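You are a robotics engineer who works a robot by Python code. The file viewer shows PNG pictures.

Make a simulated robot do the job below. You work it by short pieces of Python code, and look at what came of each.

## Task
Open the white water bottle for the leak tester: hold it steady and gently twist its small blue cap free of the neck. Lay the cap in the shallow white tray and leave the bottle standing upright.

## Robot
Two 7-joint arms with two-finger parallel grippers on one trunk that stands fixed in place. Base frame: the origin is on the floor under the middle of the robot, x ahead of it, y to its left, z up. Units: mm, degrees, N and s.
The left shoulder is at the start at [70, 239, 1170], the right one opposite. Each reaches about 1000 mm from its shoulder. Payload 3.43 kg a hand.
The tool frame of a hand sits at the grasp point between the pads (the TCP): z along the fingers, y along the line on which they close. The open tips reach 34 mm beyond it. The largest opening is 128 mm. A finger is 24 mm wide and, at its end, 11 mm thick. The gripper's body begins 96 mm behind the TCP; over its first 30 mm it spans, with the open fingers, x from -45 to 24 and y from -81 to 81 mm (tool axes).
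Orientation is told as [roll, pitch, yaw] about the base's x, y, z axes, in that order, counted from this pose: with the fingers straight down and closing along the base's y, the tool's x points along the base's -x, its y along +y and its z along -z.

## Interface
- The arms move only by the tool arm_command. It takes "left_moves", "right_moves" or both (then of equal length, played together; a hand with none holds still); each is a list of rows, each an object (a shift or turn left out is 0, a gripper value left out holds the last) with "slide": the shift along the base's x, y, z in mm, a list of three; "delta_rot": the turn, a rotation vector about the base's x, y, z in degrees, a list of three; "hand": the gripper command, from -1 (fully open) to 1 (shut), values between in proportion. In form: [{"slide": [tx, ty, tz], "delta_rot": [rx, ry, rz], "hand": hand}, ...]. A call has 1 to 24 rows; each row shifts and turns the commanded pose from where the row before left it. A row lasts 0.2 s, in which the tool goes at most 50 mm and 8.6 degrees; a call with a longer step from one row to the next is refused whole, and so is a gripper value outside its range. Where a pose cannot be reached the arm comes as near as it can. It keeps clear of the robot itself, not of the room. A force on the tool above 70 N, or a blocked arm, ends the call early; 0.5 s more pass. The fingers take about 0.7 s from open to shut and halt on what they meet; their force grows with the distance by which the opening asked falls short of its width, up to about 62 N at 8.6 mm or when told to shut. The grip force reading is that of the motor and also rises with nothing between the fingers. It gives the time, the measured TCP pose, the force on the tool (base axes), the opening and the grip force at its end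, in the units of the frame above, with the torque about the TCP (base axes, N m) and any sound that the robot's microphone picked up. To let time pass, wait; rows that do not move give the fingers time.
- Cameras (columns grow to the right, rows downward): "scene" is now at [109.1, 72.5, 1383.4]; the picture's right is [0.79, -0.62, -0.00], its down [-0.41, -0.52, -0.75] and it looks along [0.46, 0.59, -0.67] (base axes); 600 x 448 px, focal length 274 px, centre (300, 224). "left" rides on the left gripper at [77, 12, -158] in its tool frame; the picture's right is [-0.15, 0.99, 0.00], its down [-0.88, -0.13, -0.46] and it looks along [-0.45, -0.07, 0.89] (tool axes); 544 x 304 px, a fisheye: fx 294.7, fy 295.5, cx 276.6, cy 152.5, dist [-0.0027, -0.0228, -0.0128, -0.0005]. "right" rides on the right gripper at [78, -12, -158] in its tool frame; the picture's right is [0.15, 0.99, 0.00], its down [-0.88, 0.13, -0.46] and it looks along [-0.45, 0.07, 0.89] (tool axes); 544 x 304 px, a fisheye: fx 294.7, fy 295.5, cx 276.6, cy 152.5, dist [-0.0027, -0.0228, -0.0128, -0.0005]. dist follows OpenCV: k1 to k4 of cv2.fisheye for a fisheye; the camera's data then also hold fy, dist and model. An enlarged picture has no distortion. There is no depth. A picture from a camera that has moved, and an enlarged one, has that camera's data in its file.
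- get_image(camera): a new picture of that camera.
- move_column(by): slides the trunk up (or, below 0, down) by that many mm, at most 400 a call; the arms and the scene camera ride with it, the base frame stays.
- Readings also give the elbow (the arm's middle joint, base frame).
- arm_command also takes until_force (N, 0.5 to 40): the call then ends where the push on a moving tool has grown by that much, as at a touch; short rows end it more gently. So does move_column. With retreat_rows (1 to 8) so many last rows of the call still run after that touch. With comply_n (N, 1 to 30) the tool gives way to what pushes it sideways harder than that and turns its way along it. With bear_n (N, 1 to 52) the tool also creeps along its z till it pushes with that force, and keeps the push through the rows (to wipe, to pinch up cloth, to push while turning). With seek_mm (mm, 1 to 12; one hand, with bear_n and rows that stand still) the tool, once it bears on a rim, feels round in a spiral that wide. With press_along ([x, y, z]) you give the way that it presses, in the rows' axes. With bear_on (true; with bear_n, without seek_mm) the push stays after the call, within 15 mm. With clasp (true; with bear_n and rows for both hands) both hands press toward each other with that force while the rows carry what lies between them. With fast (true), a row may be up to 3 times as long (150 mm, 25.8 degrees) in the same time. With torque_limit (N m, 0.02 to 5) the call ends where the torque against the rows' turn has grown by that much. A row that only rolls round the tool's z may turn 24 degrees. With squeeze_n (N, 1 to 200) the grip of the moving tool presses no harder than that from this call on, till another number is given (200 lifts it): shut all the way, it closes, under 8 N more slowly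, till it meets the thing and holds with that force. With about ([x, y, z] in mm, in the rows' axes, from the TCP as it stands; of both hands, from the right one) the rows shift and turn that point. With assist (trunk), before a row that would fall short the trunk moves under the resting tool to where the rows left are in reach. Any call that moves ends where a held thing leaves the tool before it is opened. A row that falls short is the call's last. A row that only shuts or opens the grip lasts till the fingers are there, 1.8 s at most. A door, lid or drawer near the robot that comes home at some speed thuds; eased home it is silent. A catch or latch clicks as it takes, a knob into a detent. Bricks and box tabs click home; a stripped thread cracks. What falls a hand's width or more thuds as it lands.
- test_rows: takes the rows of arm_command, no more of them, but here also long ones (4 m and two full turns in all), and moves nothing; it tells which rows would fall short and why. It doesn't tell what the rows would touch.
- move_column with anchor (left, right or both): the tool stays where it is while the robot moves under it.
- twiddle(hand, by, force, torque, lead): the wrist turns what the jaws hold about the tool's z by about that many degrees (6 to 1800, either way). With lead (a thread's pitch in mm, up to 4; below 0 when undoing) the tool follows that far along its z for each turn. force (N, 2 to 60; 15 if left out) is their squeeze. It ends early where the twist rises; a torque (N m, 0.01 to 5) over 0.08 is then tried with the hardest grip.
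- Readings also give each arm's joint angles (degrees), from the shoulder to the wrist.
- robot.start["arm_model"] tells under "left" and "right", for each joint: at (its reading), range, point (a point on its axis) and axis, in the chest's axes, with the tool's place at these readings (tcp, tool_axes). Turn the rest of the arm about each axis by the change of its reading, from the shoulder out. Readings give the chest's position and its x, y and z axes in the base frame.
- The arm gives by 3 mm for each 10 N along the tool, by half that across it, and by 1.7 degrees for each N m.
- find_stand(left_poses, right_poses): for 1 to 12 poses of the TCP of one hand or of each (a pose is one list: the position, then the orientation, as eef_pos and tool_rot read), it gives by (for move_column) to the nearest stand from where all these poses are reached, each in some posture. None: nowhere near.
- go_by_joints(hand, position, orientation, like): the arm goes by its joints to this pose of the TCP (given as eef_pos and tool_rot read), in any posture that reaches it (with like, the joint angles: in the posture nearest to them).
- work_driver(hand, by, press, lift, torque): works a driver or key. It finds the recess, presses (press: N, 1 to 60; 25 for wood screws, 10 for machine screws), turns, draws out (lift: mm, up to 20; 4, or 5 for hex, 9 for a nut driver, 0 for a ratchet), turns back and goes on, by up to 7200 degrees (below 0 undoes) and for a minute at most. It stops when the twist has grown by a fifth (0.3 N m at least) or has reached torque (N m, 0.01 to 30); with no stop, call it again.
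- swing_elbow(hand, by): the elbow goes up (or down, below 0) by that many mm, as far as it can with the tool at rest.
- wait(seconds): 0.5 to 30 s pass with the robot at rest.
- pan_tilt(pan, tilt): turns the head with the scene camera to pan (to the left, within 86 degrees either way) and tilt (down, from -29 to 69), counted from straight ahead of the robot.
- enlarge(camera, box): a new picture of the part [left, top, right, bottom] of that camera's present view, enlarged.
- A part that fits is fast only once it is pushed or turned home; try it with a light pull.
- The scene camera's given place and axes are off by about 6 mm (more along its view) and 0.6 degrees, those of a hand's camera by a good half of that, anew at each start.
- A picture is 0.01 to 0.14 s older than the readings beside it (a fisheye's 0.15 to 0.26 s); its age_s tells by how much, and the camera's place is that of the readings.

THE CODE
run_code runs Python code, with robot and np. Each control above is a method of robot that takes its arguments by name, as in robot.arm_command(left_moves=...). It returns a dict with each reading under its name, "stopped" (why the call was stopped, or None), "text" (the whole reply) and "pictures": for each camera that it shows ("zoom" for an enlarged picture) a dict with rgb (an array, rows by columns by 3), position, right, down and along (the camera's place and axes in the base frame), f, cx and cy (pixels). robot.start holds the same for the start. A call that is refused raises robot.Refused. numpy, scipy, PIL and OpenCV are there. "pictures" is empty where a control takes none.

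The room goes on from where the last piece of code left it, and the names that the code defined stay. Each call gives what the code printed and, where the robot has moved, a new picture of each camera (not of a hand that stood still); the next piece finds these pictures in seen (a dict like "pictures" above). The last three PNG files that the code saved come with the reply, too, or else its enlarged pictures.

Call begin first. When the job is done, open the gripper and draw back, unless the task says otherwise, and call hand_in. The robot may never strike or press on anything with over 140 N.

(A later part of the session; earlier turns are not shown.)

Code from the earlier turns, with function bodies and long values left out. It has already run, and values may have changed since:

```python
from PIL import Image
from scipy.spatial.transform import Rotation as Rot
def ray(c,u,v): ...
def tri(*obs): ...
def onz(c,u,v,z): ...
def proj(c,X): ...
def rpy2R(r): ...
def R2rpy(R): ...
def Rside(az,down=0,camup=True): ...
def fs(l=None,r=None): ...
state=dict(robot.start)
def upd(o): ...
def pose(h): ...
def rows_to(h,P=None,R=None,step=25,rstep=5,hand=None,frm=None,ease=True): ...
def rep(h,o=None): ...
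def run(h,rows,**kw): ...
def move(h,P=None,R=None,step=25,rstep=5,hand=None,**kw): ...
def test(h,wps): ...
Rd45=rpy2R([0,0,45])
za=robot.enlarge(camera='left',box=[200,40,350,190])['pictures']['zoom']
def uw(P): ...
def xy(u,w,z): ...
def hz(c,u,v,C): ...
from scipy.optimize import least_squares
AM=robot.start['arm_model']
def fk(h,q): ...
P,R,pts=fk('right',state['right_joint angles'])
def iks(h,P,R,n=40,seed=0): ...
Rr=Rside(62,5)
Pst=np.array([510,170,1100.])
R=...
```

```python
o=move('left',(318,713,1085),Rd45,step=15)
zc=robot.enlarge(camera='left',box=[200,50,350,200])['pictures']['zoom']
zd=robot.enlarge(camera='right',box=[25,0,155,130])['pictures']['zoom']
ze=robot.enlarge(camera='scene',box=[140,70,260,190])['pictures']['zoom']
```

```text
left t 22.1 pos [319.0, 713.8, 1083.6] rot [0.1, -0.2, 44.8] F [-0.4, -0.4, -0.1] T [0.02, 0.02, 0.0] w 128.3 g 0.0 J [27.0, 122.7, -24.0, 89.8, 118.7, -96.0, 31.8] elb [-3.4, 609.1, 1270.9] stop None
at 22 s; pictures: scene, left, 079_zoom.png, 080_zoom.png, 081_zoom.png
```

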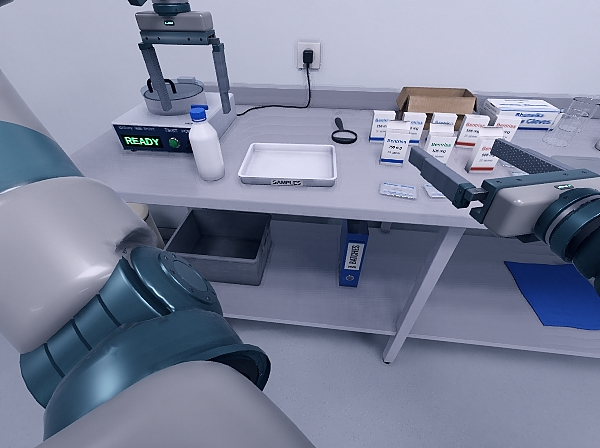

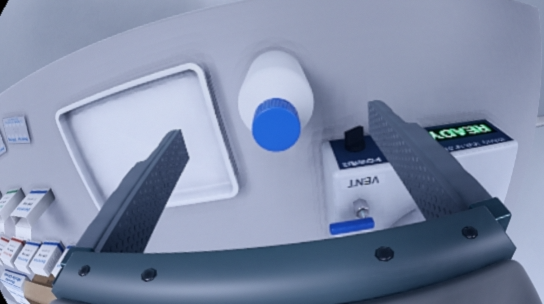

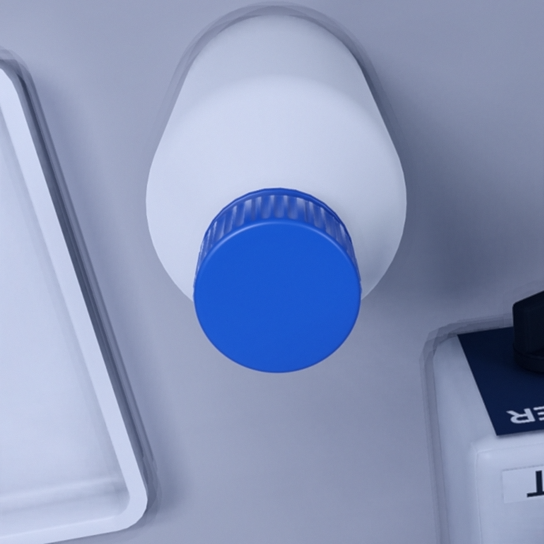

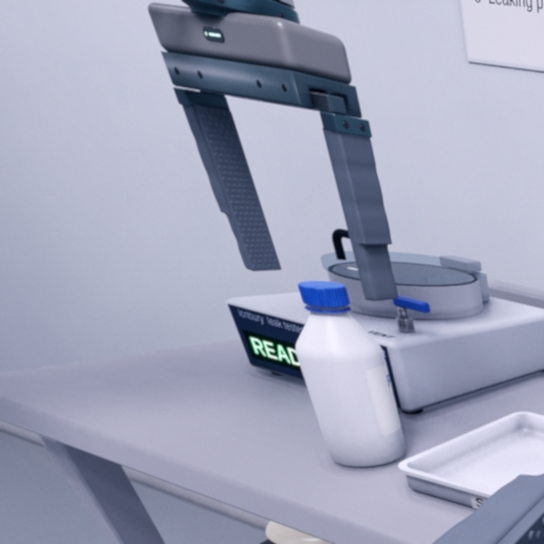

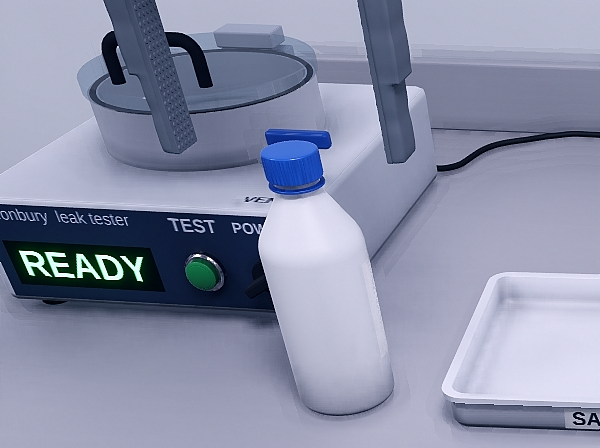

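```python
a=tri((zd,263,269),(ze,182,150));b=tri((zd,381,298),(ze,400,161));c=tri((zd,322,285),(ze,289,150))
print(a,b,c,(a[0]+b[0])/2, np.linalg.norm(a[0]-b[0]))
P,R=pose('left');print('tip mid true',P+34*R[:,2])
print(tri((zc,277,296),(zd,322,285)),tri((zc,277,296),(ze,289,150)),tri((zc,277,296),(za,265,241)))
for z in (1045,1048,1052):
    a=onz(zc,193,296,z);b=onz(zc,361,296,z);c=onz(zc,277,221,z);d=onz(zc,277,373,z)
    print(z,np.linalg.norm(a-b),np.linalg.norm(c-d),(c+d)/2)
# fingertips in the hand camera
Lc=seen['left']
for s in (-1,1):
    for x in (-12,12): print(s,x,proj(Lc,P+R@np.array([x,s*64,34])))
Image.fromarray(Lc['rgb']).resize((1632,912),Image.LANCZOS).save('a.png')
```

```text
(array([ 269.8,  776.4, 1044.5]), [0.6, 0.6]) (array([ 369.2,  676.9, 1044.3]), [0.0, 0.0]) (array([ 320.4,  729.9, 1044.3]), [2.4, 2.4]) [ 319.5  726.7 1044.4] 140.602444533991
tip mid true [ 319.   713.9 1049.6]
(array([ 321.6,  716.5, 1044.4]), [0.5, 0.5]) (array([ 317.1,  714.5, 1052.3]), [1.3, 1.3]) (array([ 312.5,  709.4, 1070.6]), [0.4, 0.4])
1045 35.693455269293736 35.030011677596356 [ 321.6  716.7 1045. ]
1048 35.148239557441 34.49493003282654 [ 320.6  715.9 1048. ]
1052 34.421285274970536 33.78148783980026 [ 319.2  714.9 1052. ]
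-1 -12 [194.  154.9]
-1 12 [185.6 125.8]
1 -12 [364.5 132.3]
1 12 [363.6 101.1]
at 22 s; pictures: a.png
```

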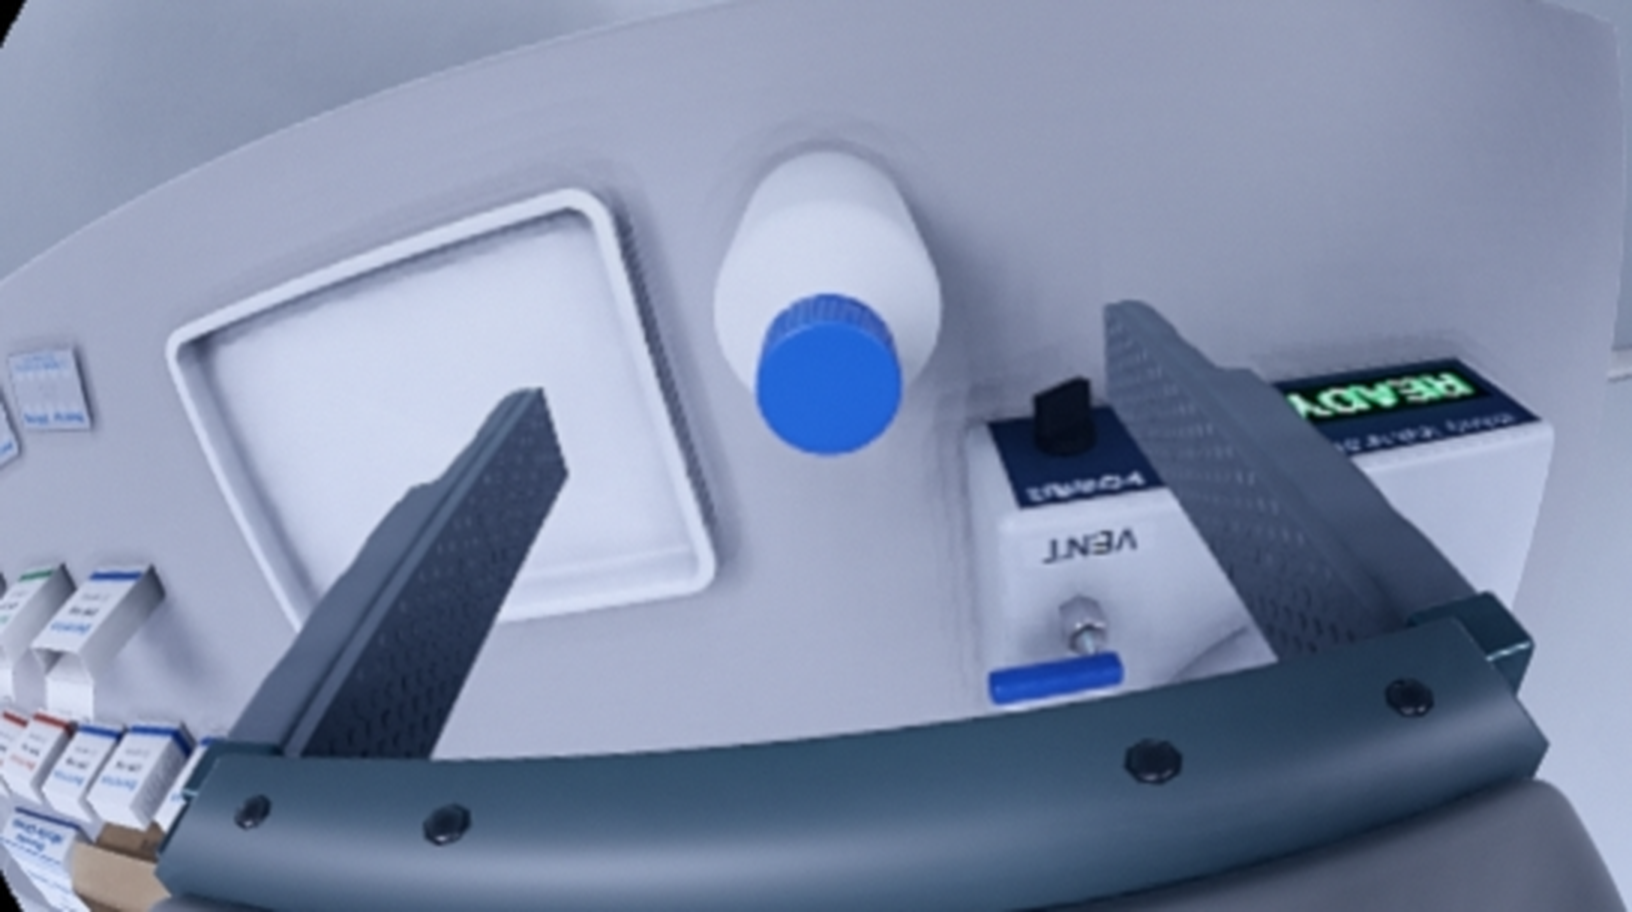

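```python
o=move('left',(319.5,715,976),Rd45,step=12,until_force=8)
if not o['stopped']:
    o=run('left',[{'hand':-0.3}]*3)
    zf=robot.enlarge(camera='scene',box=[140,70,260,190])['pictures']['zoom']
```

```text
left t 26.8 pos [318.0, 713.4, 977.7] rot [-0.4, -0.1, 45.3] F [0.2, 0.0, -0.5] T [-0.03, 0.01, -0.01] w 128.3 g 0.0 J [33.4, 118.8, -38.6, 98.4, 113.5, -84.6, 35.5] elb [-11.4, 625.1, 1233.7] stop None
left t 28.0 pos [318.0, 714.2, 977.3] rot [-0.4, 0.0, 45.3] F [0.1, -0.6, -0.9] T [0.03, -0.01, 0.03] w 83.6 g 0.0 J [33.3, 118.7, -38.6, 98.1, 113.5, -84.8, 35.4] elb [-11.5, 624.2, 1230.4] stop None
at 28 s; pictures: scene, left, 085_zoom.png
```

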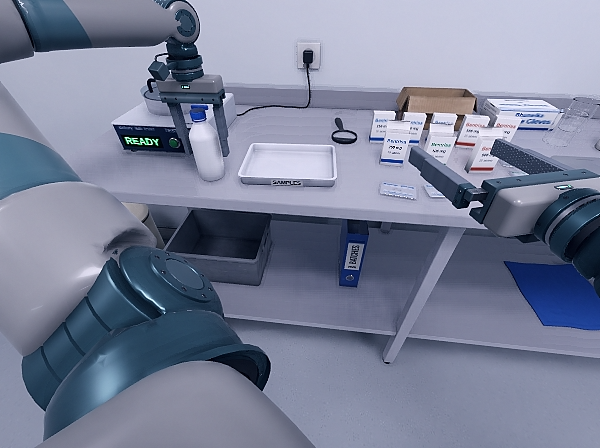

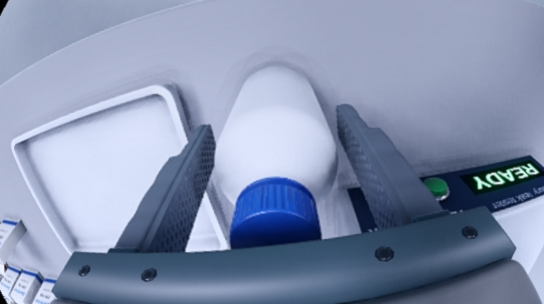

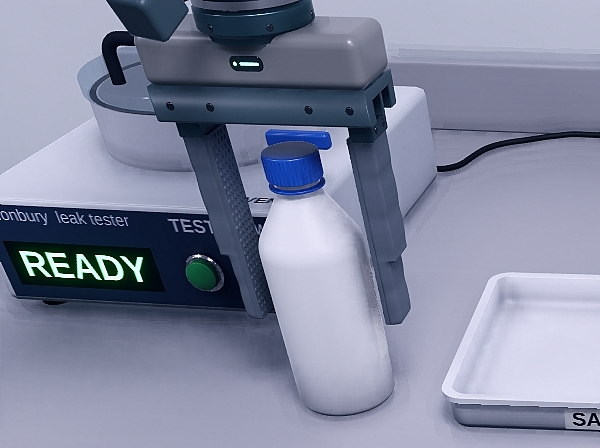

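```python
o=move('left',(319.5,715,976.5),Rd45)
o=run('left',[{'hand':1}]*3,squeeze_n=20)
o=upd(robot.wait(seconds=0.7));rep('left')
Ppick,Rpick=pose('left')
o=move('left',Ppick+[0,0,25],step=6)
o=upd(robot.wait(seconds=0.7));rep('left')
```

```text
left t 28.6 pos [319.1, 715.2, 976.6] rot [0.2, -0.3, 44.9] F [0.2, -0.8, 0.6] T [-0.02, 0.04, 0.02] w 83.6 g 0.1 J [33.0, 118.6, -38.2, 98.3, 113.0, -84.7, 35.3] elb [-8.6, 626.0, 1232.2] stop None
left t 30.5 pos [319.2, 715.3, 976.6] rot [0.0, -0.1, 44.9] F [0.5, -0.1, 0.9] T [0.0, -0.02, 0.03] w 65.8 g 18.3 J [32.9, 118.6, -38.1, 98.1, 113.1, -85.0, 35.2] elb [-13.1, 625.3, 1230.4] stop None
left t 31.2 pos [319.2, 715.3, 976.6] rot [0.0, -0.1, 44.9] F [0.9, 0.2, 0.2] T [0.02, -0.06, 0.01] w 65.8 g 18.5 J [32.9, 118.6, -38.1, 98.1, 113.1, -85.0, 35.2] elb [-13.1, 625.3, 1230.4] stop None
left t 33.0 pos [320.8, 716.0, 1002.2] rot [0.0, 0.0, 44.9] F [-0.5, -0.4, -3.4] T [0.02, 0.01, 0.03] w 65.8 g 18.3 J [31.7, 119.1, -34.5, 96.2, 114.3, -88.0, 34.5] elb [-7.6, 624.9, 1237.7] stop None
left t 33.7 pos [320.8, 716.0, 1002.0] rot [0.0, 0.0, 44.9] F [0.3, -0.7, -3.1] T [0.02, -0.01, -0.01] w 65.8 g 18.3 J [31.7, 119.1, -34.5, 96.2, 114.3, -88.0, 34.5] elb [-7.6, 624.9, 1237.7] stop None
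at 34 s; pictures: scene, left
```

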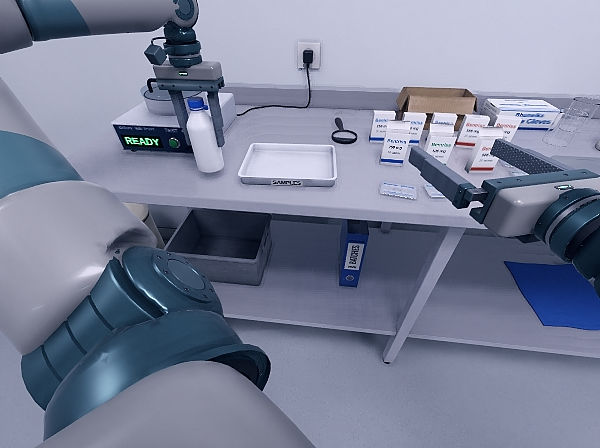

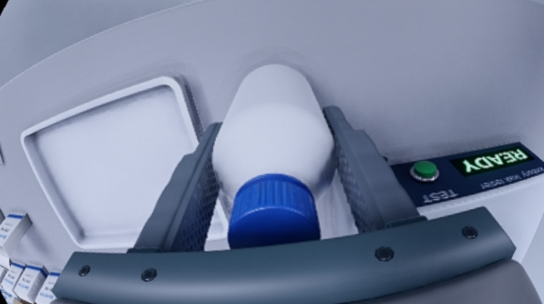

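```python
o=move('left',(319.5,715,1045),Rd45,step=12)
o=move('left',(560,416,1045),Rd45,step=20)
o=move('left',(560,416,995),Rd45,step=10)
zf=robot.enlarge(camera='scene',box=[280,90,440,230])['pictures']['zoom']
```

```text
left t 35.2 pos [319.5, 715.1, 1042.9] rot [0.0, 0.0, 44.9] F [-0.2, 0.2, -3.7] T [-0.01, -0.02, -0.01] w 65.8 g 17.8 J [30.0, 120.7, -29.2, 93.2, 116.3, -92.6, 33.3] elb [-8.3, 614.8, 1255.5] stop None
left t 40.0 pos [559.6, 415.9, 1045.6] rot [0.1, 0.0, 44.9] F [0.0, 0.7, -2.6] T [0.01, -0.03, 0.0] w 65.8 g 17.8 J [-27.6, 135.2, 28.4, 96.2, 128.3, -79.6, 69.6] elb [238.7, 531.3, 1327.5] stop None
left t 42.1 pos [560.8, 415.0, 996.4] rot [0.1, 0.0, 44.9] F [0.9, 0.3, -3.8] T [0.01, -0.03, -0.01] w 65.8 g 18.2 J [-30.4, 133.8, 26.7, 100.3, 125.2, -73.8, 71.8] elb [253.9, 536.2, 1308.8] stop None
at 42 s; pictures: scene, left, 096_zoom.png
```

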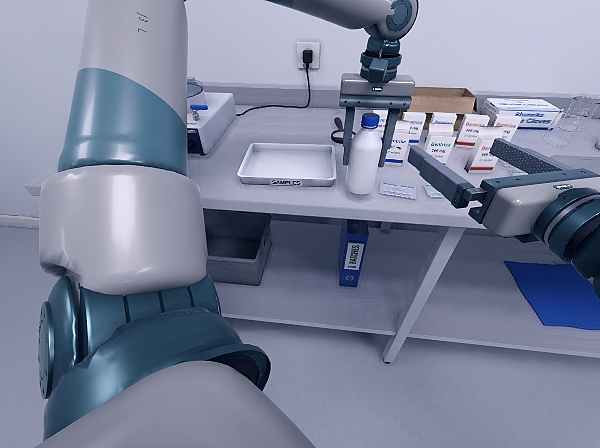

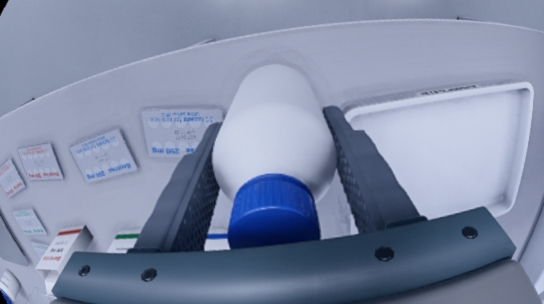

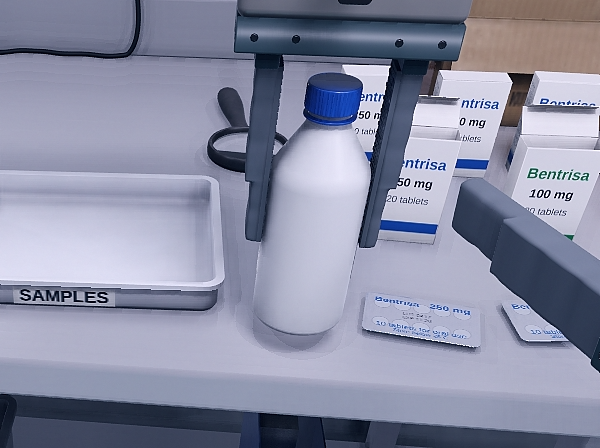

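```python
o=move('left',(558,418,982),Rd45,step=5)
o=run('left',[{'slide':[0,0,-1.0]}]*10,until_force=3)
o=upd(robot.wait(seconds=0.6));rep('left')
```

```text
left t 43.4 pos [558.1, 418.7, 980.5] rot [0.1, 0.0, 45.5] F [0.1, 0.0, -4.4] T [0.0, -0.02, -0.02] w 65.8 g 18.2 J [-30.9, 133.1, 25.9, 101.5, 124.1, -72.3, 72.8] elb [251.6, 542.4, 1303.8] stop None
STOP time: 45.3
left_eef_pos: [558.7, 418.1, 977.0]
left_tool_rot: [0.0, 0.2, 45.3]
left_ft_force: [0.7, -0.7, -1.9]
left_wrist_torque: [0.01, -0.02, -0.01]
left_width: 65.8
left_grasp_force: 18.0
left_joint angles: [-31.3, 133.0, 25.8, 101.6, 123.9, -71.9, 72.8]
left_elbow: [251.1, 544.4, 1305.1]
right_eef_pos: [519.8, 201.3, 1080.0]
right_tool_rot: [-0.3, 85.0, -117.9]
right_ft_force: [-0.8, 0.6, 0.1]
right_wrist_torque: [-0.01, 0.01, 0.0]
right_width: 128.0
right_grasp_force: 0.1
right_joint angles: [97.7, 17.6, -90.6, 126.7, 10.7, -46.5, -90.6]
right_elbow: [484.2, -336.9, 1117.4]
left joints allow a turn about the tool's z of: [250.0, -110.0]
trunk travel left (down, up): [-540.0, 400.0]
chest position: [3.6, 1.6, 1058.8]
chest axes: [[1.0, 0.0, -0.0039], [0.0, 1.0, -0.0015], [0.0039, 0.0015, 1.0]]
head pan, tilt: [51.9, 41.6]
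stopped in row 7 (left hand): the force on the tool changed by as much as was asked; the commanded pose now lies on the row's line, as far along as the tool got
left t 45.3 pos [558.7, 418.1, 977.0] rot [0.0, 0.2, 45.3] F [0.7, -0.7, -1.9] T [0.01, -0.02, -0.01] w 65.8 g 18.0 J [-31.3, 133.0, 25.8, 101.6, 123.9, -71.9, 72.8] elb [251.1, 544.4, 1305.1] stop stopped in row 7 (left hand): the force on the tool changed by as much as was asked; the commanded pose now lies on the row's line, as far along as the tool got
left t 45.9 pos [558.6, 418.1, 977.0] rot [-0.1, 0.2, 45.3] F [-0.7, 0.7, -2.3] T [0.03, 0.01, -0.01] w 65.8 g 17.9 J [-31.3, 133.0, 25.8, 101.6, 123.8, -71.8, 72.8] elb [251.1, 544.4, 1305.1] stop None
at 46 s; pictures: scene, left
```

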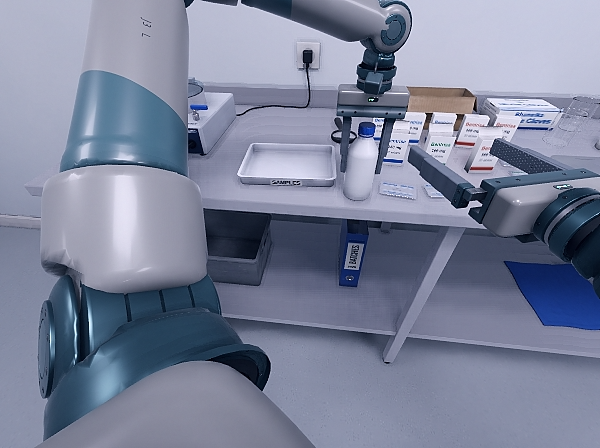

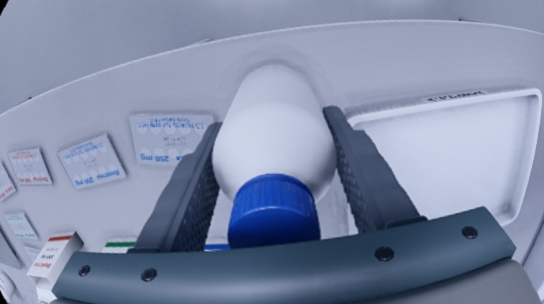

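```python
o=run('left',[{'slide':[0,0,-0.5]}]*2+[{}]*3)
Pset,Rset=pose('left')
o=run('left',[{'hand':h} for h in (-0.08,-0.15,-0.3,-0.5,-0.5)])
o=move('left',Pset+[0,0,110],Rd45,step=15)
zg=robot.enlarge(camera='left',box=[200,50,350,200])['pictures']['zoom']
zh=robot.enlarge(camera='scene',box=[280,80,440,220])['pictures']['zoom']
```

```text
left t 47.0 pos [558.5, 417.8, 976.9] rot [-0.1, -0.1, 45.4] F [0.4, 1.4, 1.4] T [0.01, -0.03, -0.02] w 65.8 g 18.4 J [-31.3, 133.1, 25.7, 101.7, 123.8, -71.7, 72.9] elb [252.1, 541.8, 1303.3] stop None
left t 48.6 pos [559.3, 419.3, 975.3] rot [0.0, -0.2, 45.3] F [0.0, 0.0, -0.2] T [-0.02, 0.02, -0.04] w 95.5 g 0.0 J [-31.3, 133.1, 25.6, 102.0, 123.4, -71.4, 73.1] elb [252.1, 541.8, 1303.3] stop None
left t 51.0 pos [556.9, 416.5, 1088.4] rot [-0.1, 0.3, 44.7] F [0.3, 0.0, -0.4] T [0.01, -0.01, -0.01] w 95.5 g 0.1 J [-26.8, 134.6, 32.8, 92.7, 128.8, -86.2, 69.3] elb [236.1, 533.8, 1331.0] stop None
at 51 s; pictures: scene, left, 105_zoom.png, 106_zoom.png
```

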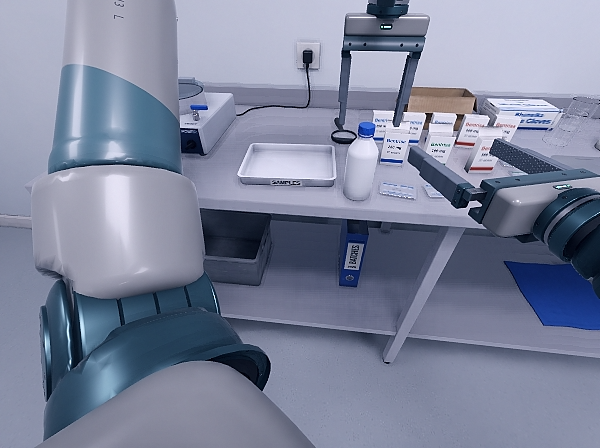

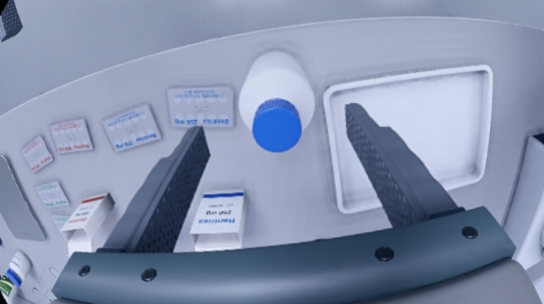

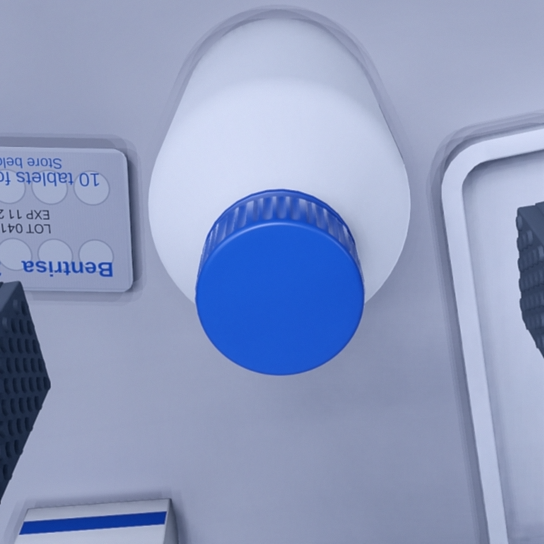

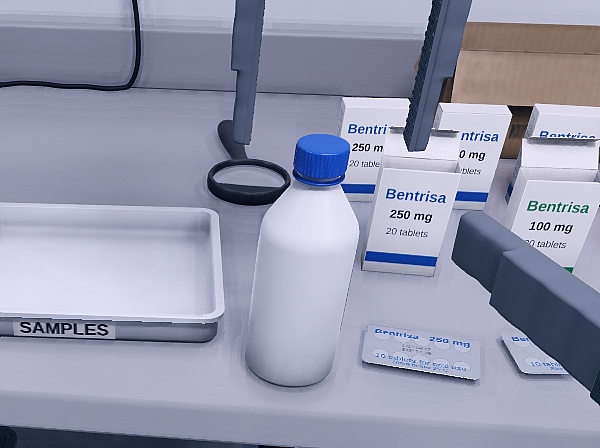

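```python
print(onz(zg,280,298,1049.5))
B=np.array([558.7,418.3,0])
Rr=Rside(62,4)
G=B+[0,0,955]
o=move('right',G-Rr[:,2]*110,Rr,step=20)
o=move('right',G-Rr[:,2]*75,Rr,step=10)
zi=robot.enlarge(camera='right',box=[176,0,376,200])['pictures']['zoom']
```

```text
[ 559.   418.  1049.5]
right t 54.0 pos [506.9, 320.2, 963.7] rot [2.5, 86.1, -115.2] F [-0.6, -0.4, 0.2] T [-0.01, -0.02, 0.0] w 128.0 g 0.0 J [82.2, 0.8, -95.5, 113.0, -6.3, -50.4, -90.6] elb [496.1, -210.5, 997.4] stop None
right t 55.6 pos [525.8, 351.6, 958.5] rot [1.9, 86.0, -116.3] F [0.5, 0.3, -0.2] T [0.02, 0.01, -0.03] w 128.0 g 0.0 J [81.9, -2.9, -95.4, 106.0, -6.3, -47.6, -90.3] elb [490.4, -185.7, 995.7] stop None
at 56 s; pictures: scene, right, 110_zoom.png
```

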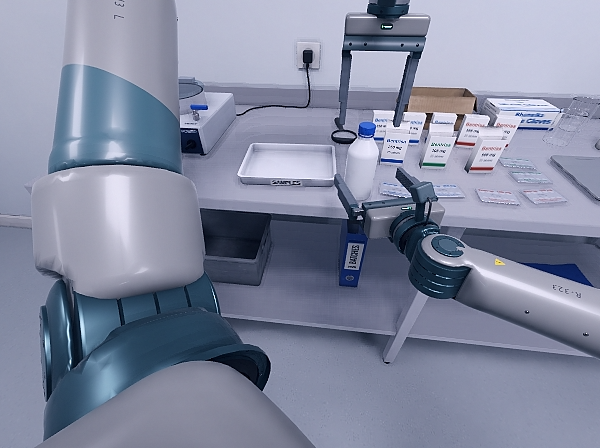

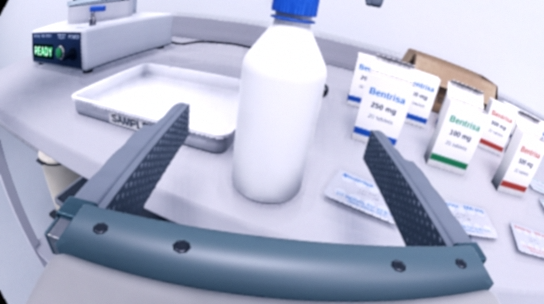

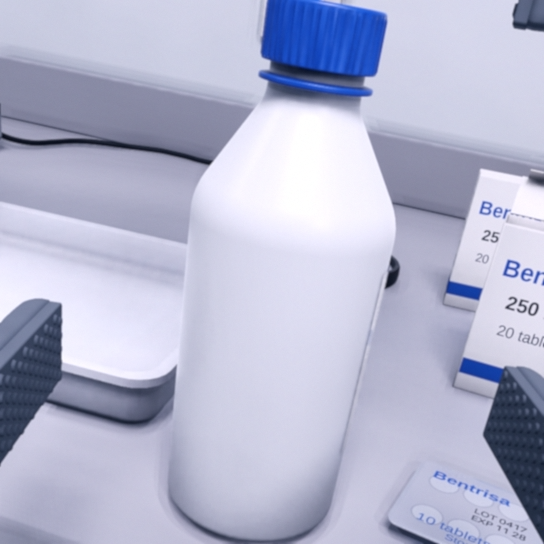

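```python
for n,uv in dict(L=(186,260),R=(386,280),capbL=(262,56),capbR=(377,72),ringL=(259,73),ringR=(372,92),topR=(386,14)).items(): print(n,hz(zi,*uv,B[:2]))
o=move('right',G+Rr[:,2]*2,Rr,step=10,until_force=6)
if not o['stopped']:
    o=move('right',G+Rr[:,2]*2,Rr)
    o=run('right',[{'hand':-0.25}]*3)
    zj=robot.enlarge(camera='left',box=[170,10,390,230])['pictures']['zoom']
    zk=robot.enlarge(camera='right',box=[150,0,410,260])['pictures']['zoom']
```

```text
L [529.2 430.8 969.9]
R [585.9 395.6 974.6]
capbL [ 545.1  425.3 1033.3]
capbR [ 573.9  407.4 1034.3]
ringL [ 544.9  425.4 1028.7]
ringR [ 573.7  407.6 1028.9]
topR [ 573.3  407.9 1048.9]
right t 59.2 pos [558.0, 419.6, 956.6] rot [-5.5, 86.0, -123.8] F [0.1, 0.1, 0.0] T [-0.02, 0.04, 0.02] w 128.0 g 0.1 J [81.7, -11.0, -94.7, 90.1, -6.0, -39.8, -89.5] elb [478.3, -123.0, 997.3] stop None
right t 59.9 pos [558.5, 421.5, 955.3] rot [1.2, 85.9, -116.4] F [0.4, -0.9, 0.5] T [-0.01, 0.01, 0.02] w 128.0 g 0.0 J [81.9, -11.0, -94.9, 89.6, -6.0, -38.8, -89.6] elb [481.4, -124.9, 1000.4] stop None
right t 61.1 pos [558.7, 421.0, 955.0] rot [1.6, 86.0, -116.1] F [-0.3, -0.5, -0.5] T [-0.03, 0.0, -0.02] w 79.9 g 0.0 J [81.6, -10.9, -94.9, 89.7, -6.4, -38.7, -89.6] elb [481.0, -127.3, 998.7] stop None
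at 61 s; pictures: scene, right, 115_zoom.png, 116_zoom.png
```

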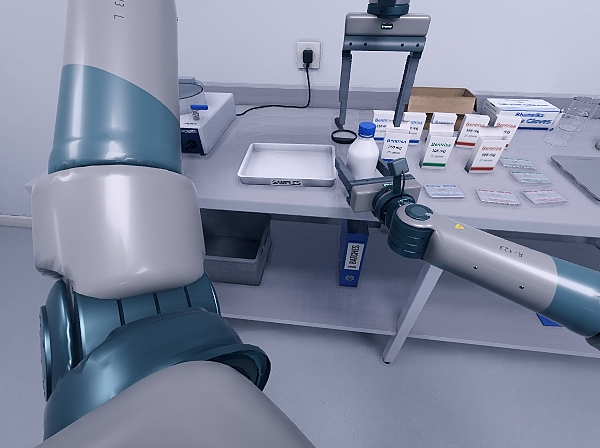

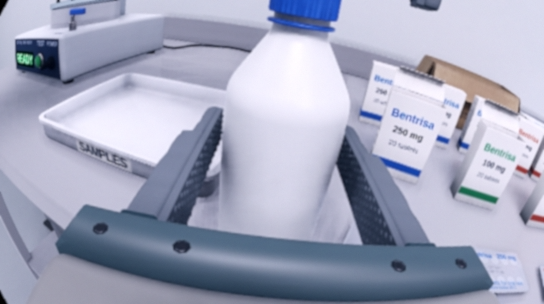

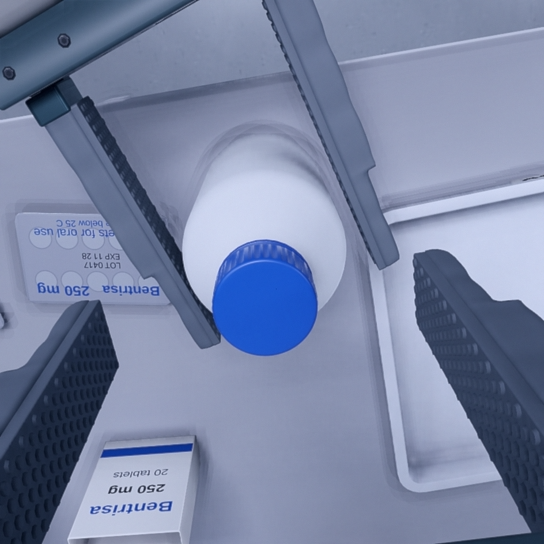

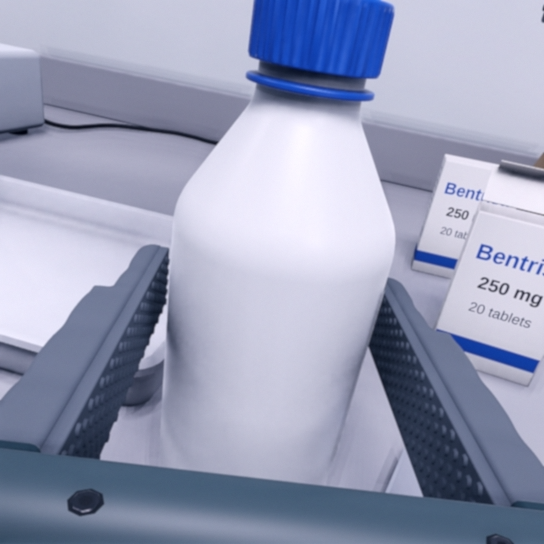

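```python
o=run('right',[{'slide':[1.3,-0.7,0]},{},{}])
o=run('right',[{'hand':1}]*3,squeeze_n=30)
o=upd(robot.wait(seconds=0.7));rep('right');rep('left')
zl=robot.enlarge(camera='left',box=[200,50,350,200])['pictures']['zoom']
zm=robot.enlarge(camera='right',box=[250,0,360,60])['pictures']['zoom']
```

```text
right t 61.8 pos [560.5, 419.9, 954.3] rot [1.9, 86.1, -115.9] F [0.5, 0.1, -0.2] T [0.01, 0.02, 0.02] w 79.9 g 0.0 J [81.6, -10.8, -94.9, 89.5, -6.5, -38.5, -89.5] elb [481.0, -127.3, 998.7] stop None
right t 63.4 pos [561.9, 418.6, 954.0] rot [0.9, 85.8, -116.8] F [0.6, -1.0, 2.0] T [-0.02, -0.03, 0.0] w 63.3 g 30.7 J [81.9, -10.9, -94.9, 89.4, -6.0, -38.5, -89.6] elb [479.5, -126.9, 998.3] stop None
right t 64.1 pos [561.7, 418.9, 954.0] rot [1.3, 85.9, -116.4] F [0.7, -1.5, 1.7] T [-0.02, -0.05, 0.01] w 63.3 g 30.6 J [81.9, -10.9, -95.0, 89.4, -6.0, -38.5, -89.6] elb [479.5, -126.9, 998.3] stop None
left t 64.1 pos [558.3, 415.2, 1087.9] rot [0.0, 0.2, 44.7] F [0.1, 0.0, -0.7] T [0.02, -0.01, 0.01] w 95.5 g 0.0 J [-26.9, 134.7, 32.9, 92.8, 128.8, -86.1, 69.4] elb [234.0, 530.9, 1327.9] stop None
at 64 s; pictures: scene, right, 121_zoom.png, 122_zoom.png
```

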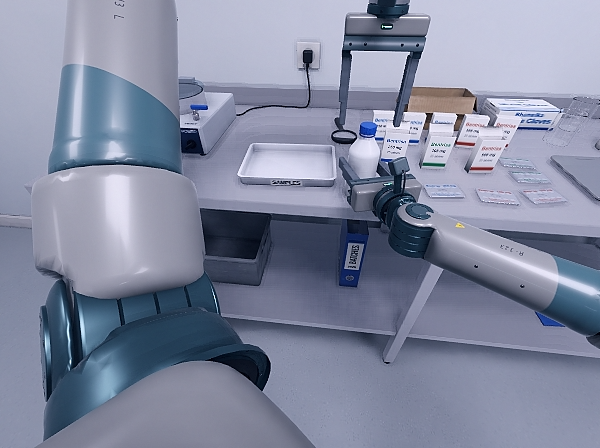

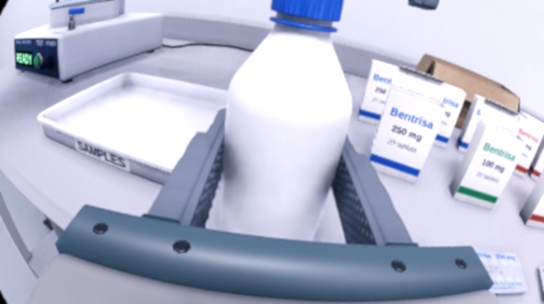

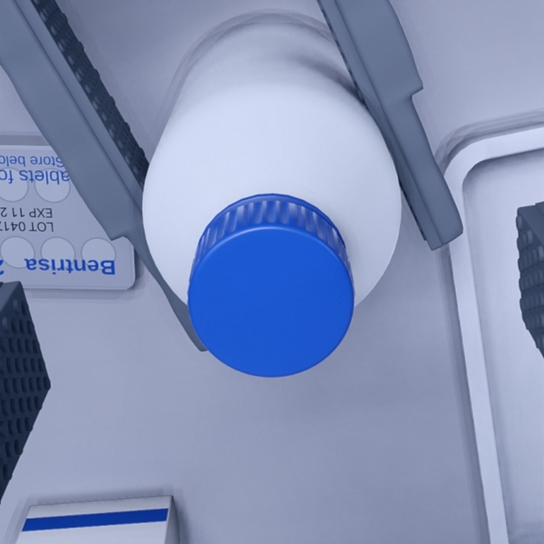

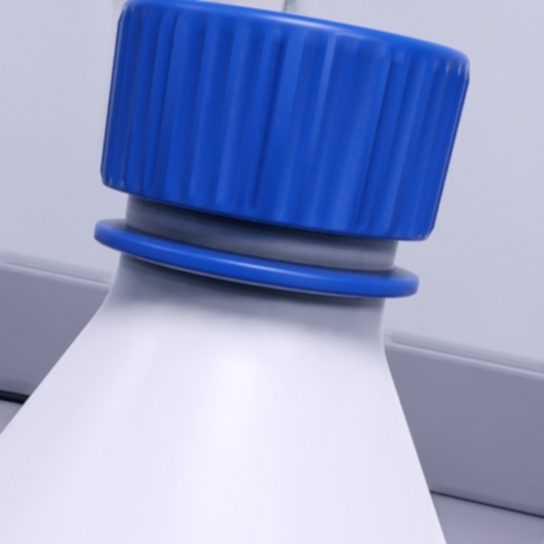

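```python
Cc=onz(zl,271,302,1049.5);print(Cc)
for n,uv in dict(capbL=(102,178),capbR=(432,233),ringL=(95,230),ringR=(419,284),topR=(468,62),topL=(120,8)).items(): print(n,hz(zm,*uv,Cc[:2]))
Ry=lambda a: rpy2R([0,0,a])
print(test('left',[((Cc[0],Cc[1],1090),Ry(-45)),((Cc[0],Cc[1],1069),None),(None,Ry(45)),(None,Ry(135))]))
o=move('left',(Cc[0],Cc[1],1095),Ry(-45),rstep=8,hand=0.1)
o=move('left',(Cc[0],Cc[1],1070),Ry(-45),step=5)
print(o['text'][-420:])
zn=robot.enlarge(camera='left',box=[200,60,350,210])['pictures']['zoom']
zo=robot.enlarge(camera='scene',box=[330,95,410,155])['pictures']['zoom']
zp=robot.enlarge(camera='right',box=[230,0,380,80])['pictures']['zoom']
```

```text
[ 560.9  416.8 1049.5]
capbL [ 548.9  422.8 1033.8]
capbR [ 577.   403.4 1034.2]
ringL [ 548.8  422.8 1029. ]
ringR [ 577.   403.4 1029.4]
topR [ 576.7  403.8 1049.1]
topL [ 548.6  422.9 1048.6]
every row is in reach
left t 68.1 pos [560.0, 417.9, 1095.6] rot [-0.1, -0.3, -45.0] F [-0.2, -0.1, -0.4] T [0.06, 0.0, 0.0] w 62.6 g 0.1 J [-34.6, 128.8, 49.0, 91.8, 121.3, -95.2, -15.0] elb [254.1, 561.0, 1286.4] stop None
left t 70.7 pos [560.2, 416.6, 1069.0] rot [-0.1, 0.2, -44.9] F [0.4, 0.7, -0.8] T [0.02, 0.0, 0.0] w 60.3 g 0.0 J [-35.9, 128.2, 47.9, 94.2, 120.2, -92.7, -13.9] elb [252.6, 562.8, 1277.4] stop None
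e: [0.02, -0.02, -0.01]
right_width: 63.3
right_grasp_force: 30.8
right_joint angles: [81.8, -10.9, -94.9, 89.4, -6.1, -38.5, -89.6]
right_elbow: [479.5, -126.9, 998.3]
left joints allow a turn about the tool's z of: [160.0, -200.0]
trunk travel left (down, up): [-540.0, 400.0]
chest position: [4.3, 1.8, 1060.4]
chest axes: [[1.0, 0.0, -0.0037], [0.0, 1.0, -0.0022], [0.0037, 0.0022, 1.0]]
head pan, tilt: [51.9, 41.6]
at 71 s; pictures: scene, left, 127_zoom.png, 128_zoom.png, 129_zoom.png
```

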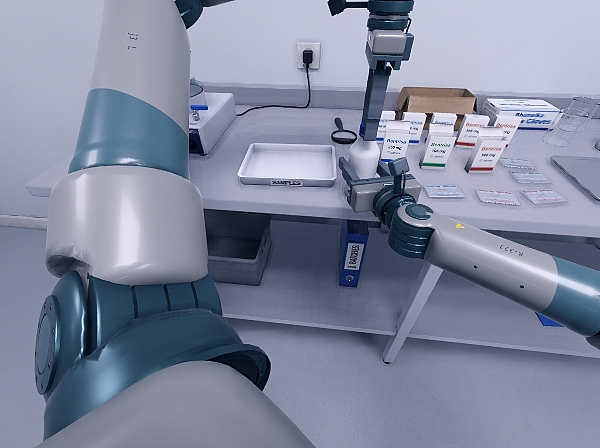

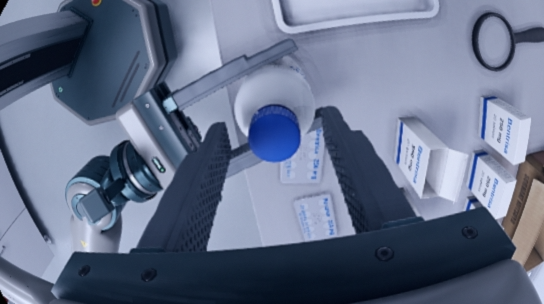

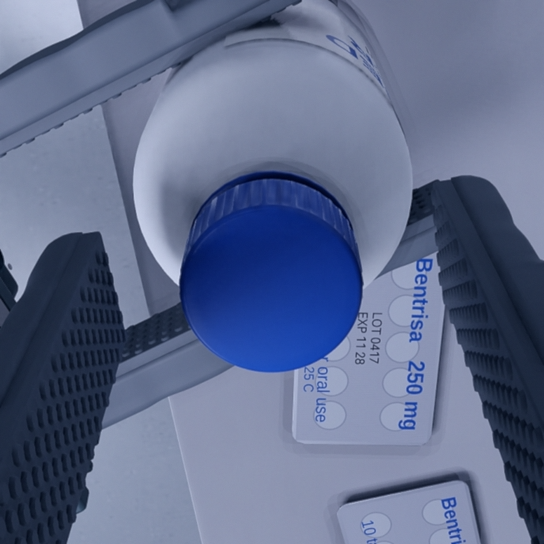

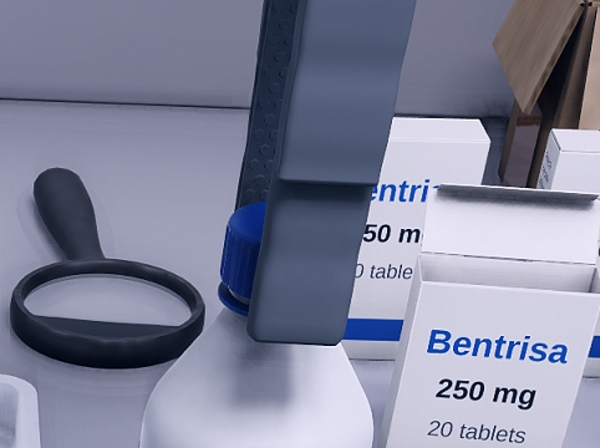

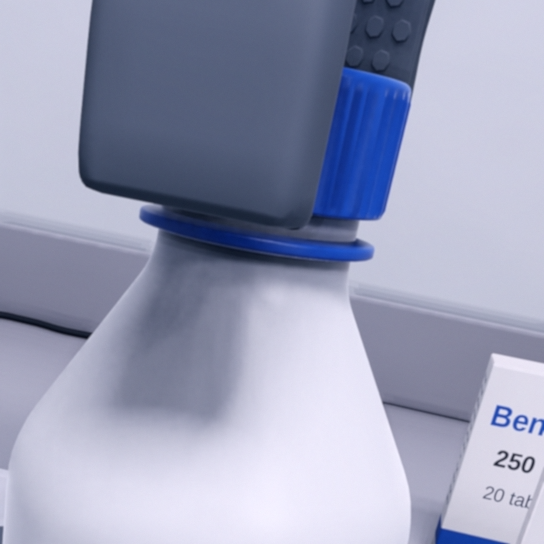

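```python
C2=onz(zn,271,288,1049.5);print(C2, tri((zn,271,288),(zl,271,302)))
P,R=pose('left')
print('tipmid px',proj(zn,P+R@[0,0,34]), [proj(zn,P+R@np.array([x,s*30.15,34])) for s in(-1,1) for x in (12,-12)])
```

```text
[ 561.   414.  1049.5] (array([ 559.6,  415.7, 1054. ]), [0.2, 0.2])
tipmid px [275.6 247.4] [array([118.7, 213.1]), array([143.3, 319.1]), array([417.7, 170.4]), array([427.4, 280.6])]
at 71 s; pictures: none, as the robot has not moved
```

```python
o=move('left',(559.8,415.7,1069),Ry(-45),hand=0.3)
o=run('left',[{'hand':1}]*3,squeeze_n=35)
o=upd(robot.wait(seconds=0.8));rep('left');rep('right')
zn=robot.enlarge(camera='left',box=[200,60,350,210])['pictures']['zoom']
zp=robot.enlarge(camera='right',box=[230,0,380,80])['pictures']['zoom']
```

```text
left t 71.4 pos [560.2, 415.5, 1069.6] rot [0.1, -0.1, -44.9] F [0.1, 0.6, 0.2] T [-0.03, 0.0, 0.03] w 51.3 g 0.1 J [-35.7, 127.9, 48.0, 94.4, 120.1, -92.3, -13.8] elb [253.5, 563.9, 1278.4] stop None
left t 72.9 pos [560.5, 416.4, 1068.8] rot [0.2, 0.0, -44.9] F [1.0, -0.4, 0.7] T [0.11, -0.03, -0.01] w 32.3 g 36.4 J [-35.8, 128.0, 47.9, 94.5, 120.0, -92.2, -13.8] elb [253.8, 561.6, 1278.9] stop None
left t 73.7 pos [560.5, 416.3, 1068.8] rot [0.2, 0.0, -44.9] F [0.5, 0.9, -0.1] T [0.1, -0.03, 0.03] w 32.3 g 37.0 J [-35.7, 128.0, 47.9, 94.5, 120.0, -92.2, -13.8] elb [253.8, 561.6, 1278.9] stop None
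right t 73.7 pos [561.0, 420.2, 954.9] rot [1.4, 85.9, -116.2] F [-1.5, -1.5, 2.7] T [0.0, -0.06, 0.03] w 63.3 g 30.6 J [81.8, -10.9, -95.0, 89.5, -6.1, -38.5, -89.6] elb [479.5, -126.9, 998.3] stop None
at 74 s; pictures: scene, left, 134_zoom.png, 135_zoom.png
```

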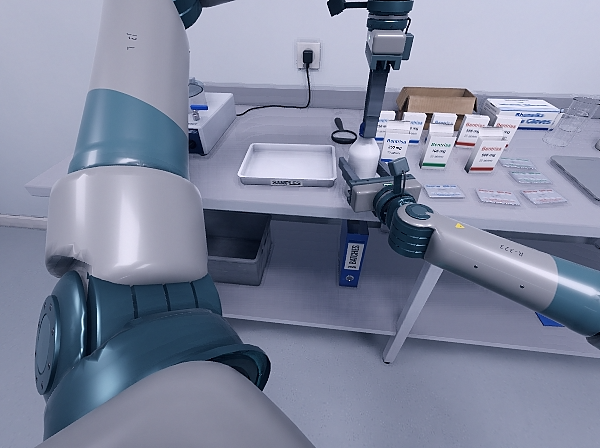

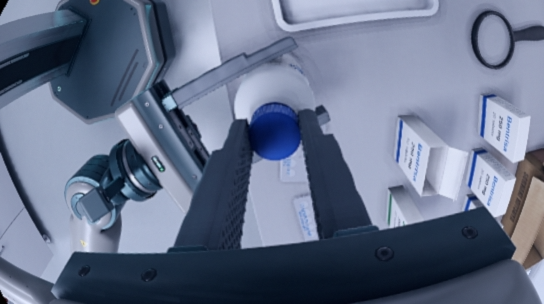

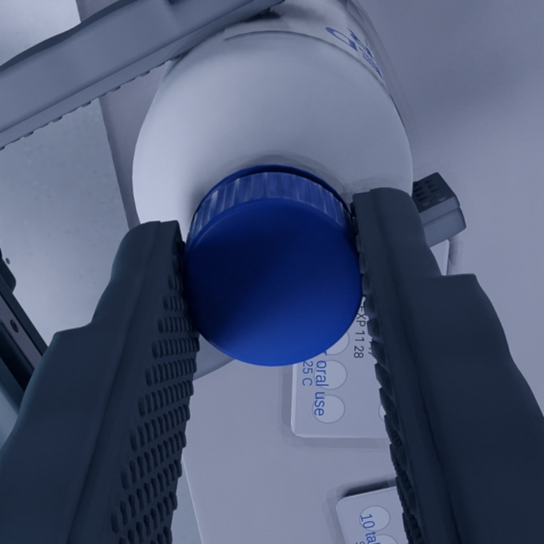

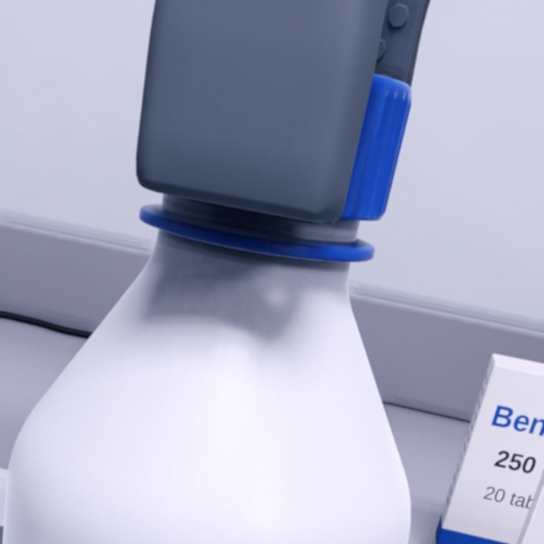

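```python
def short():
    print('L',state['left_eef_pos'],state['left_tool_rot'],state['left_ft_force'],state['left_wrist_torque'],state['left_width'],'| R',state['right_ft_force'],state['right_wrist_torque'],state['right_width'],state['stopped'], [l for l in state['text'].split('\n') if 'sound' in l or 'heard' in l or 'micro' in l])
for i in range(5):
    o=upd(robot.arm_command(left_moves=[{'delta_rot':[0,0,2]}]*3,torque_limit=1.5));short()
    if o['stopped']: break
zn=robot.enlarge(camera='left',box=[200,60,350,210])['pictures']['zoom']
zp=robot.enlarge(camera='right',box=[200,0,400,200])['pictures']['zoom']
```

```text
L [560.4, 416.3, 1068.8] [0.1, 0.0, -40.5] [-0.3, 0.3, 0.7] [0.02, 0.01, -0.77] 32.3 | R [-1.4, -0.5, 1.7] [-0.01, 0.06, 0.75] 63.3 None []
L [560.9, 416.3, 1068.9] [0.1, 0.1, -34.1] [0.1, -0.5, 1.2] [0.01, -0.04, -0.66] 32.3 | R [-2.0, 0.6, 0.3] [-0.03, 0.04, 0.65] 63.3 None []
L [560.1, 416.2, 1069.0] [0.3, -0.2, -27.9] [2.3, -0.1, 0.7] [0.04, -0.11, -0.46] 32.3 | R [-2.2, -0.2, 1.6] [-0.02, -0.14, 0.43] 63.3 None []
L [560.3, 416.0, 1069.1] [0.2, -0.1, -21.1] [2.9, -0.6, -0.2] [0.0, -0.1, -0.2] 32.3 | R [-3.7, 0.3, 1.3] [0.01, -0.17, 0.22] 63.3 None []
L [560.4, 416.4, 1069.2] [0.1, -0.3, -14.9] [3.7, 0.9, 2.2] [0.15, -0.13, -0.04] 32.3 | R [-2.5, -0.4, 1.8] [-0.03, -0.16, 0.02] 63.3 None []
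at 78 s; pictures: scene, left, 142_zoom.png, 143_zoom.png
```

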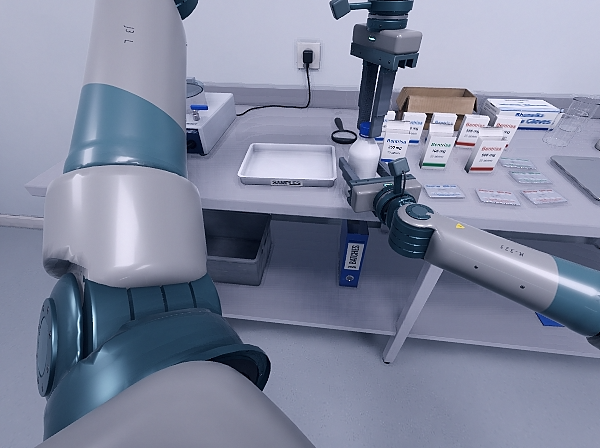

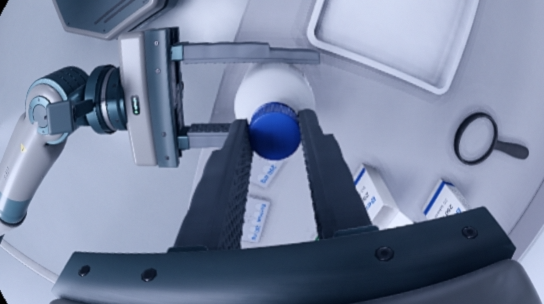

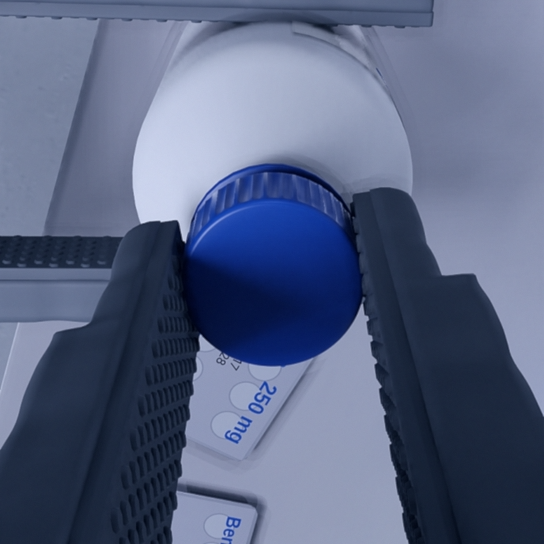

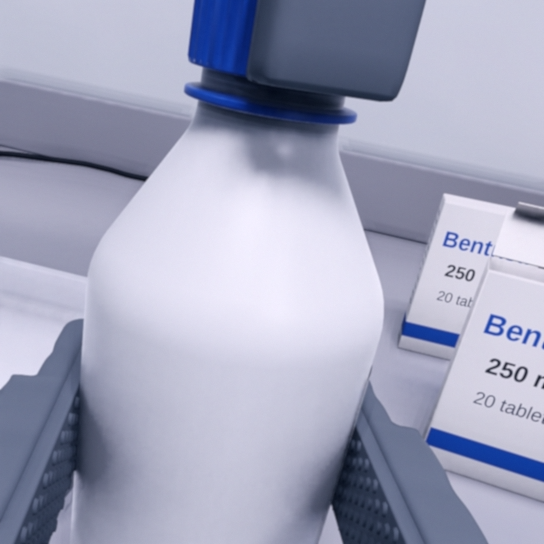

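```python
def stroke(n,pitch=3.0):
    for i in range(n):
        F=np.array(state['left_ft_force'])
        c=np.clip(np.r_[F[:2]*0.15,F[2]*0.15],-0.7,0.7)
        rows=[{'delta_rot':[0,0,6],'slide':[float(c[0]/5),float(c[1]/5),float(c[2]/5+pitch*6/360)]}]*5+[{},{}]
        o=upd(robot.arm_command(left_moves=rows,torque_limit=0.8));short()
        if o['stopped']: break
stroke(5)
zp=robot.enlarge(camera='right',box=[230,0,380,80])['pictures']['zoom']
zo=robot.enlarge(camera='scene',box=[330,95,410,155])['pictures']['zoom']
```

```text
L [561.0, 415.2, 1070.2] [0.3, -0.1, 15.0] [0.4, 2.3, 2.2] [0.07, -0.03, -0.01] 32.3 | R [-0.5, 0.1, 1.6] [0.07, -0.05, -0.02] 63.3 None []
L [560.5, 415.7, 1070.5] [0.4, -0.4, 45.1] [1.4, 2.9, 0.8] [0.03, -0.09, -0.03] 32.3 | R [-1.5, -3.6, 3.0] [0.13, 0.0, 0.01] 63.3 None []
L [559.6, 416.2, 1071.9] [0.1, -0.3, 75.0] [-0.7, 3.2, -1.4] [0.13, 0.05, -0.02] 32.3 | R [-0.7, -3.1, 2.2] [0.09, -0.02, -0.02] 63.3 None []
L [560.6, 417.5, 1070.3] [0.4, -0.2, 105.2] [-2.0, 2.1, 1.1] [0.05, 0.01, -0.05] 32.3 | R [1.6, -2.1, 1.5] [-0.01, 0.18, 0.01] 63.3 None []
L [560.2, 417.7, 1070.6] [0.3, -0.2, 135.2] [-3.3, -0.5, -2.4] [0.0, 0.01, -0.01] 32.3 | R [1.7, -0.3, 3.5] [-0.23, 0.25, 0.05] 63.3 None []
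at 86 s; pictures: scene, right, left, 150_zoom.png, 151_zoom.png
```

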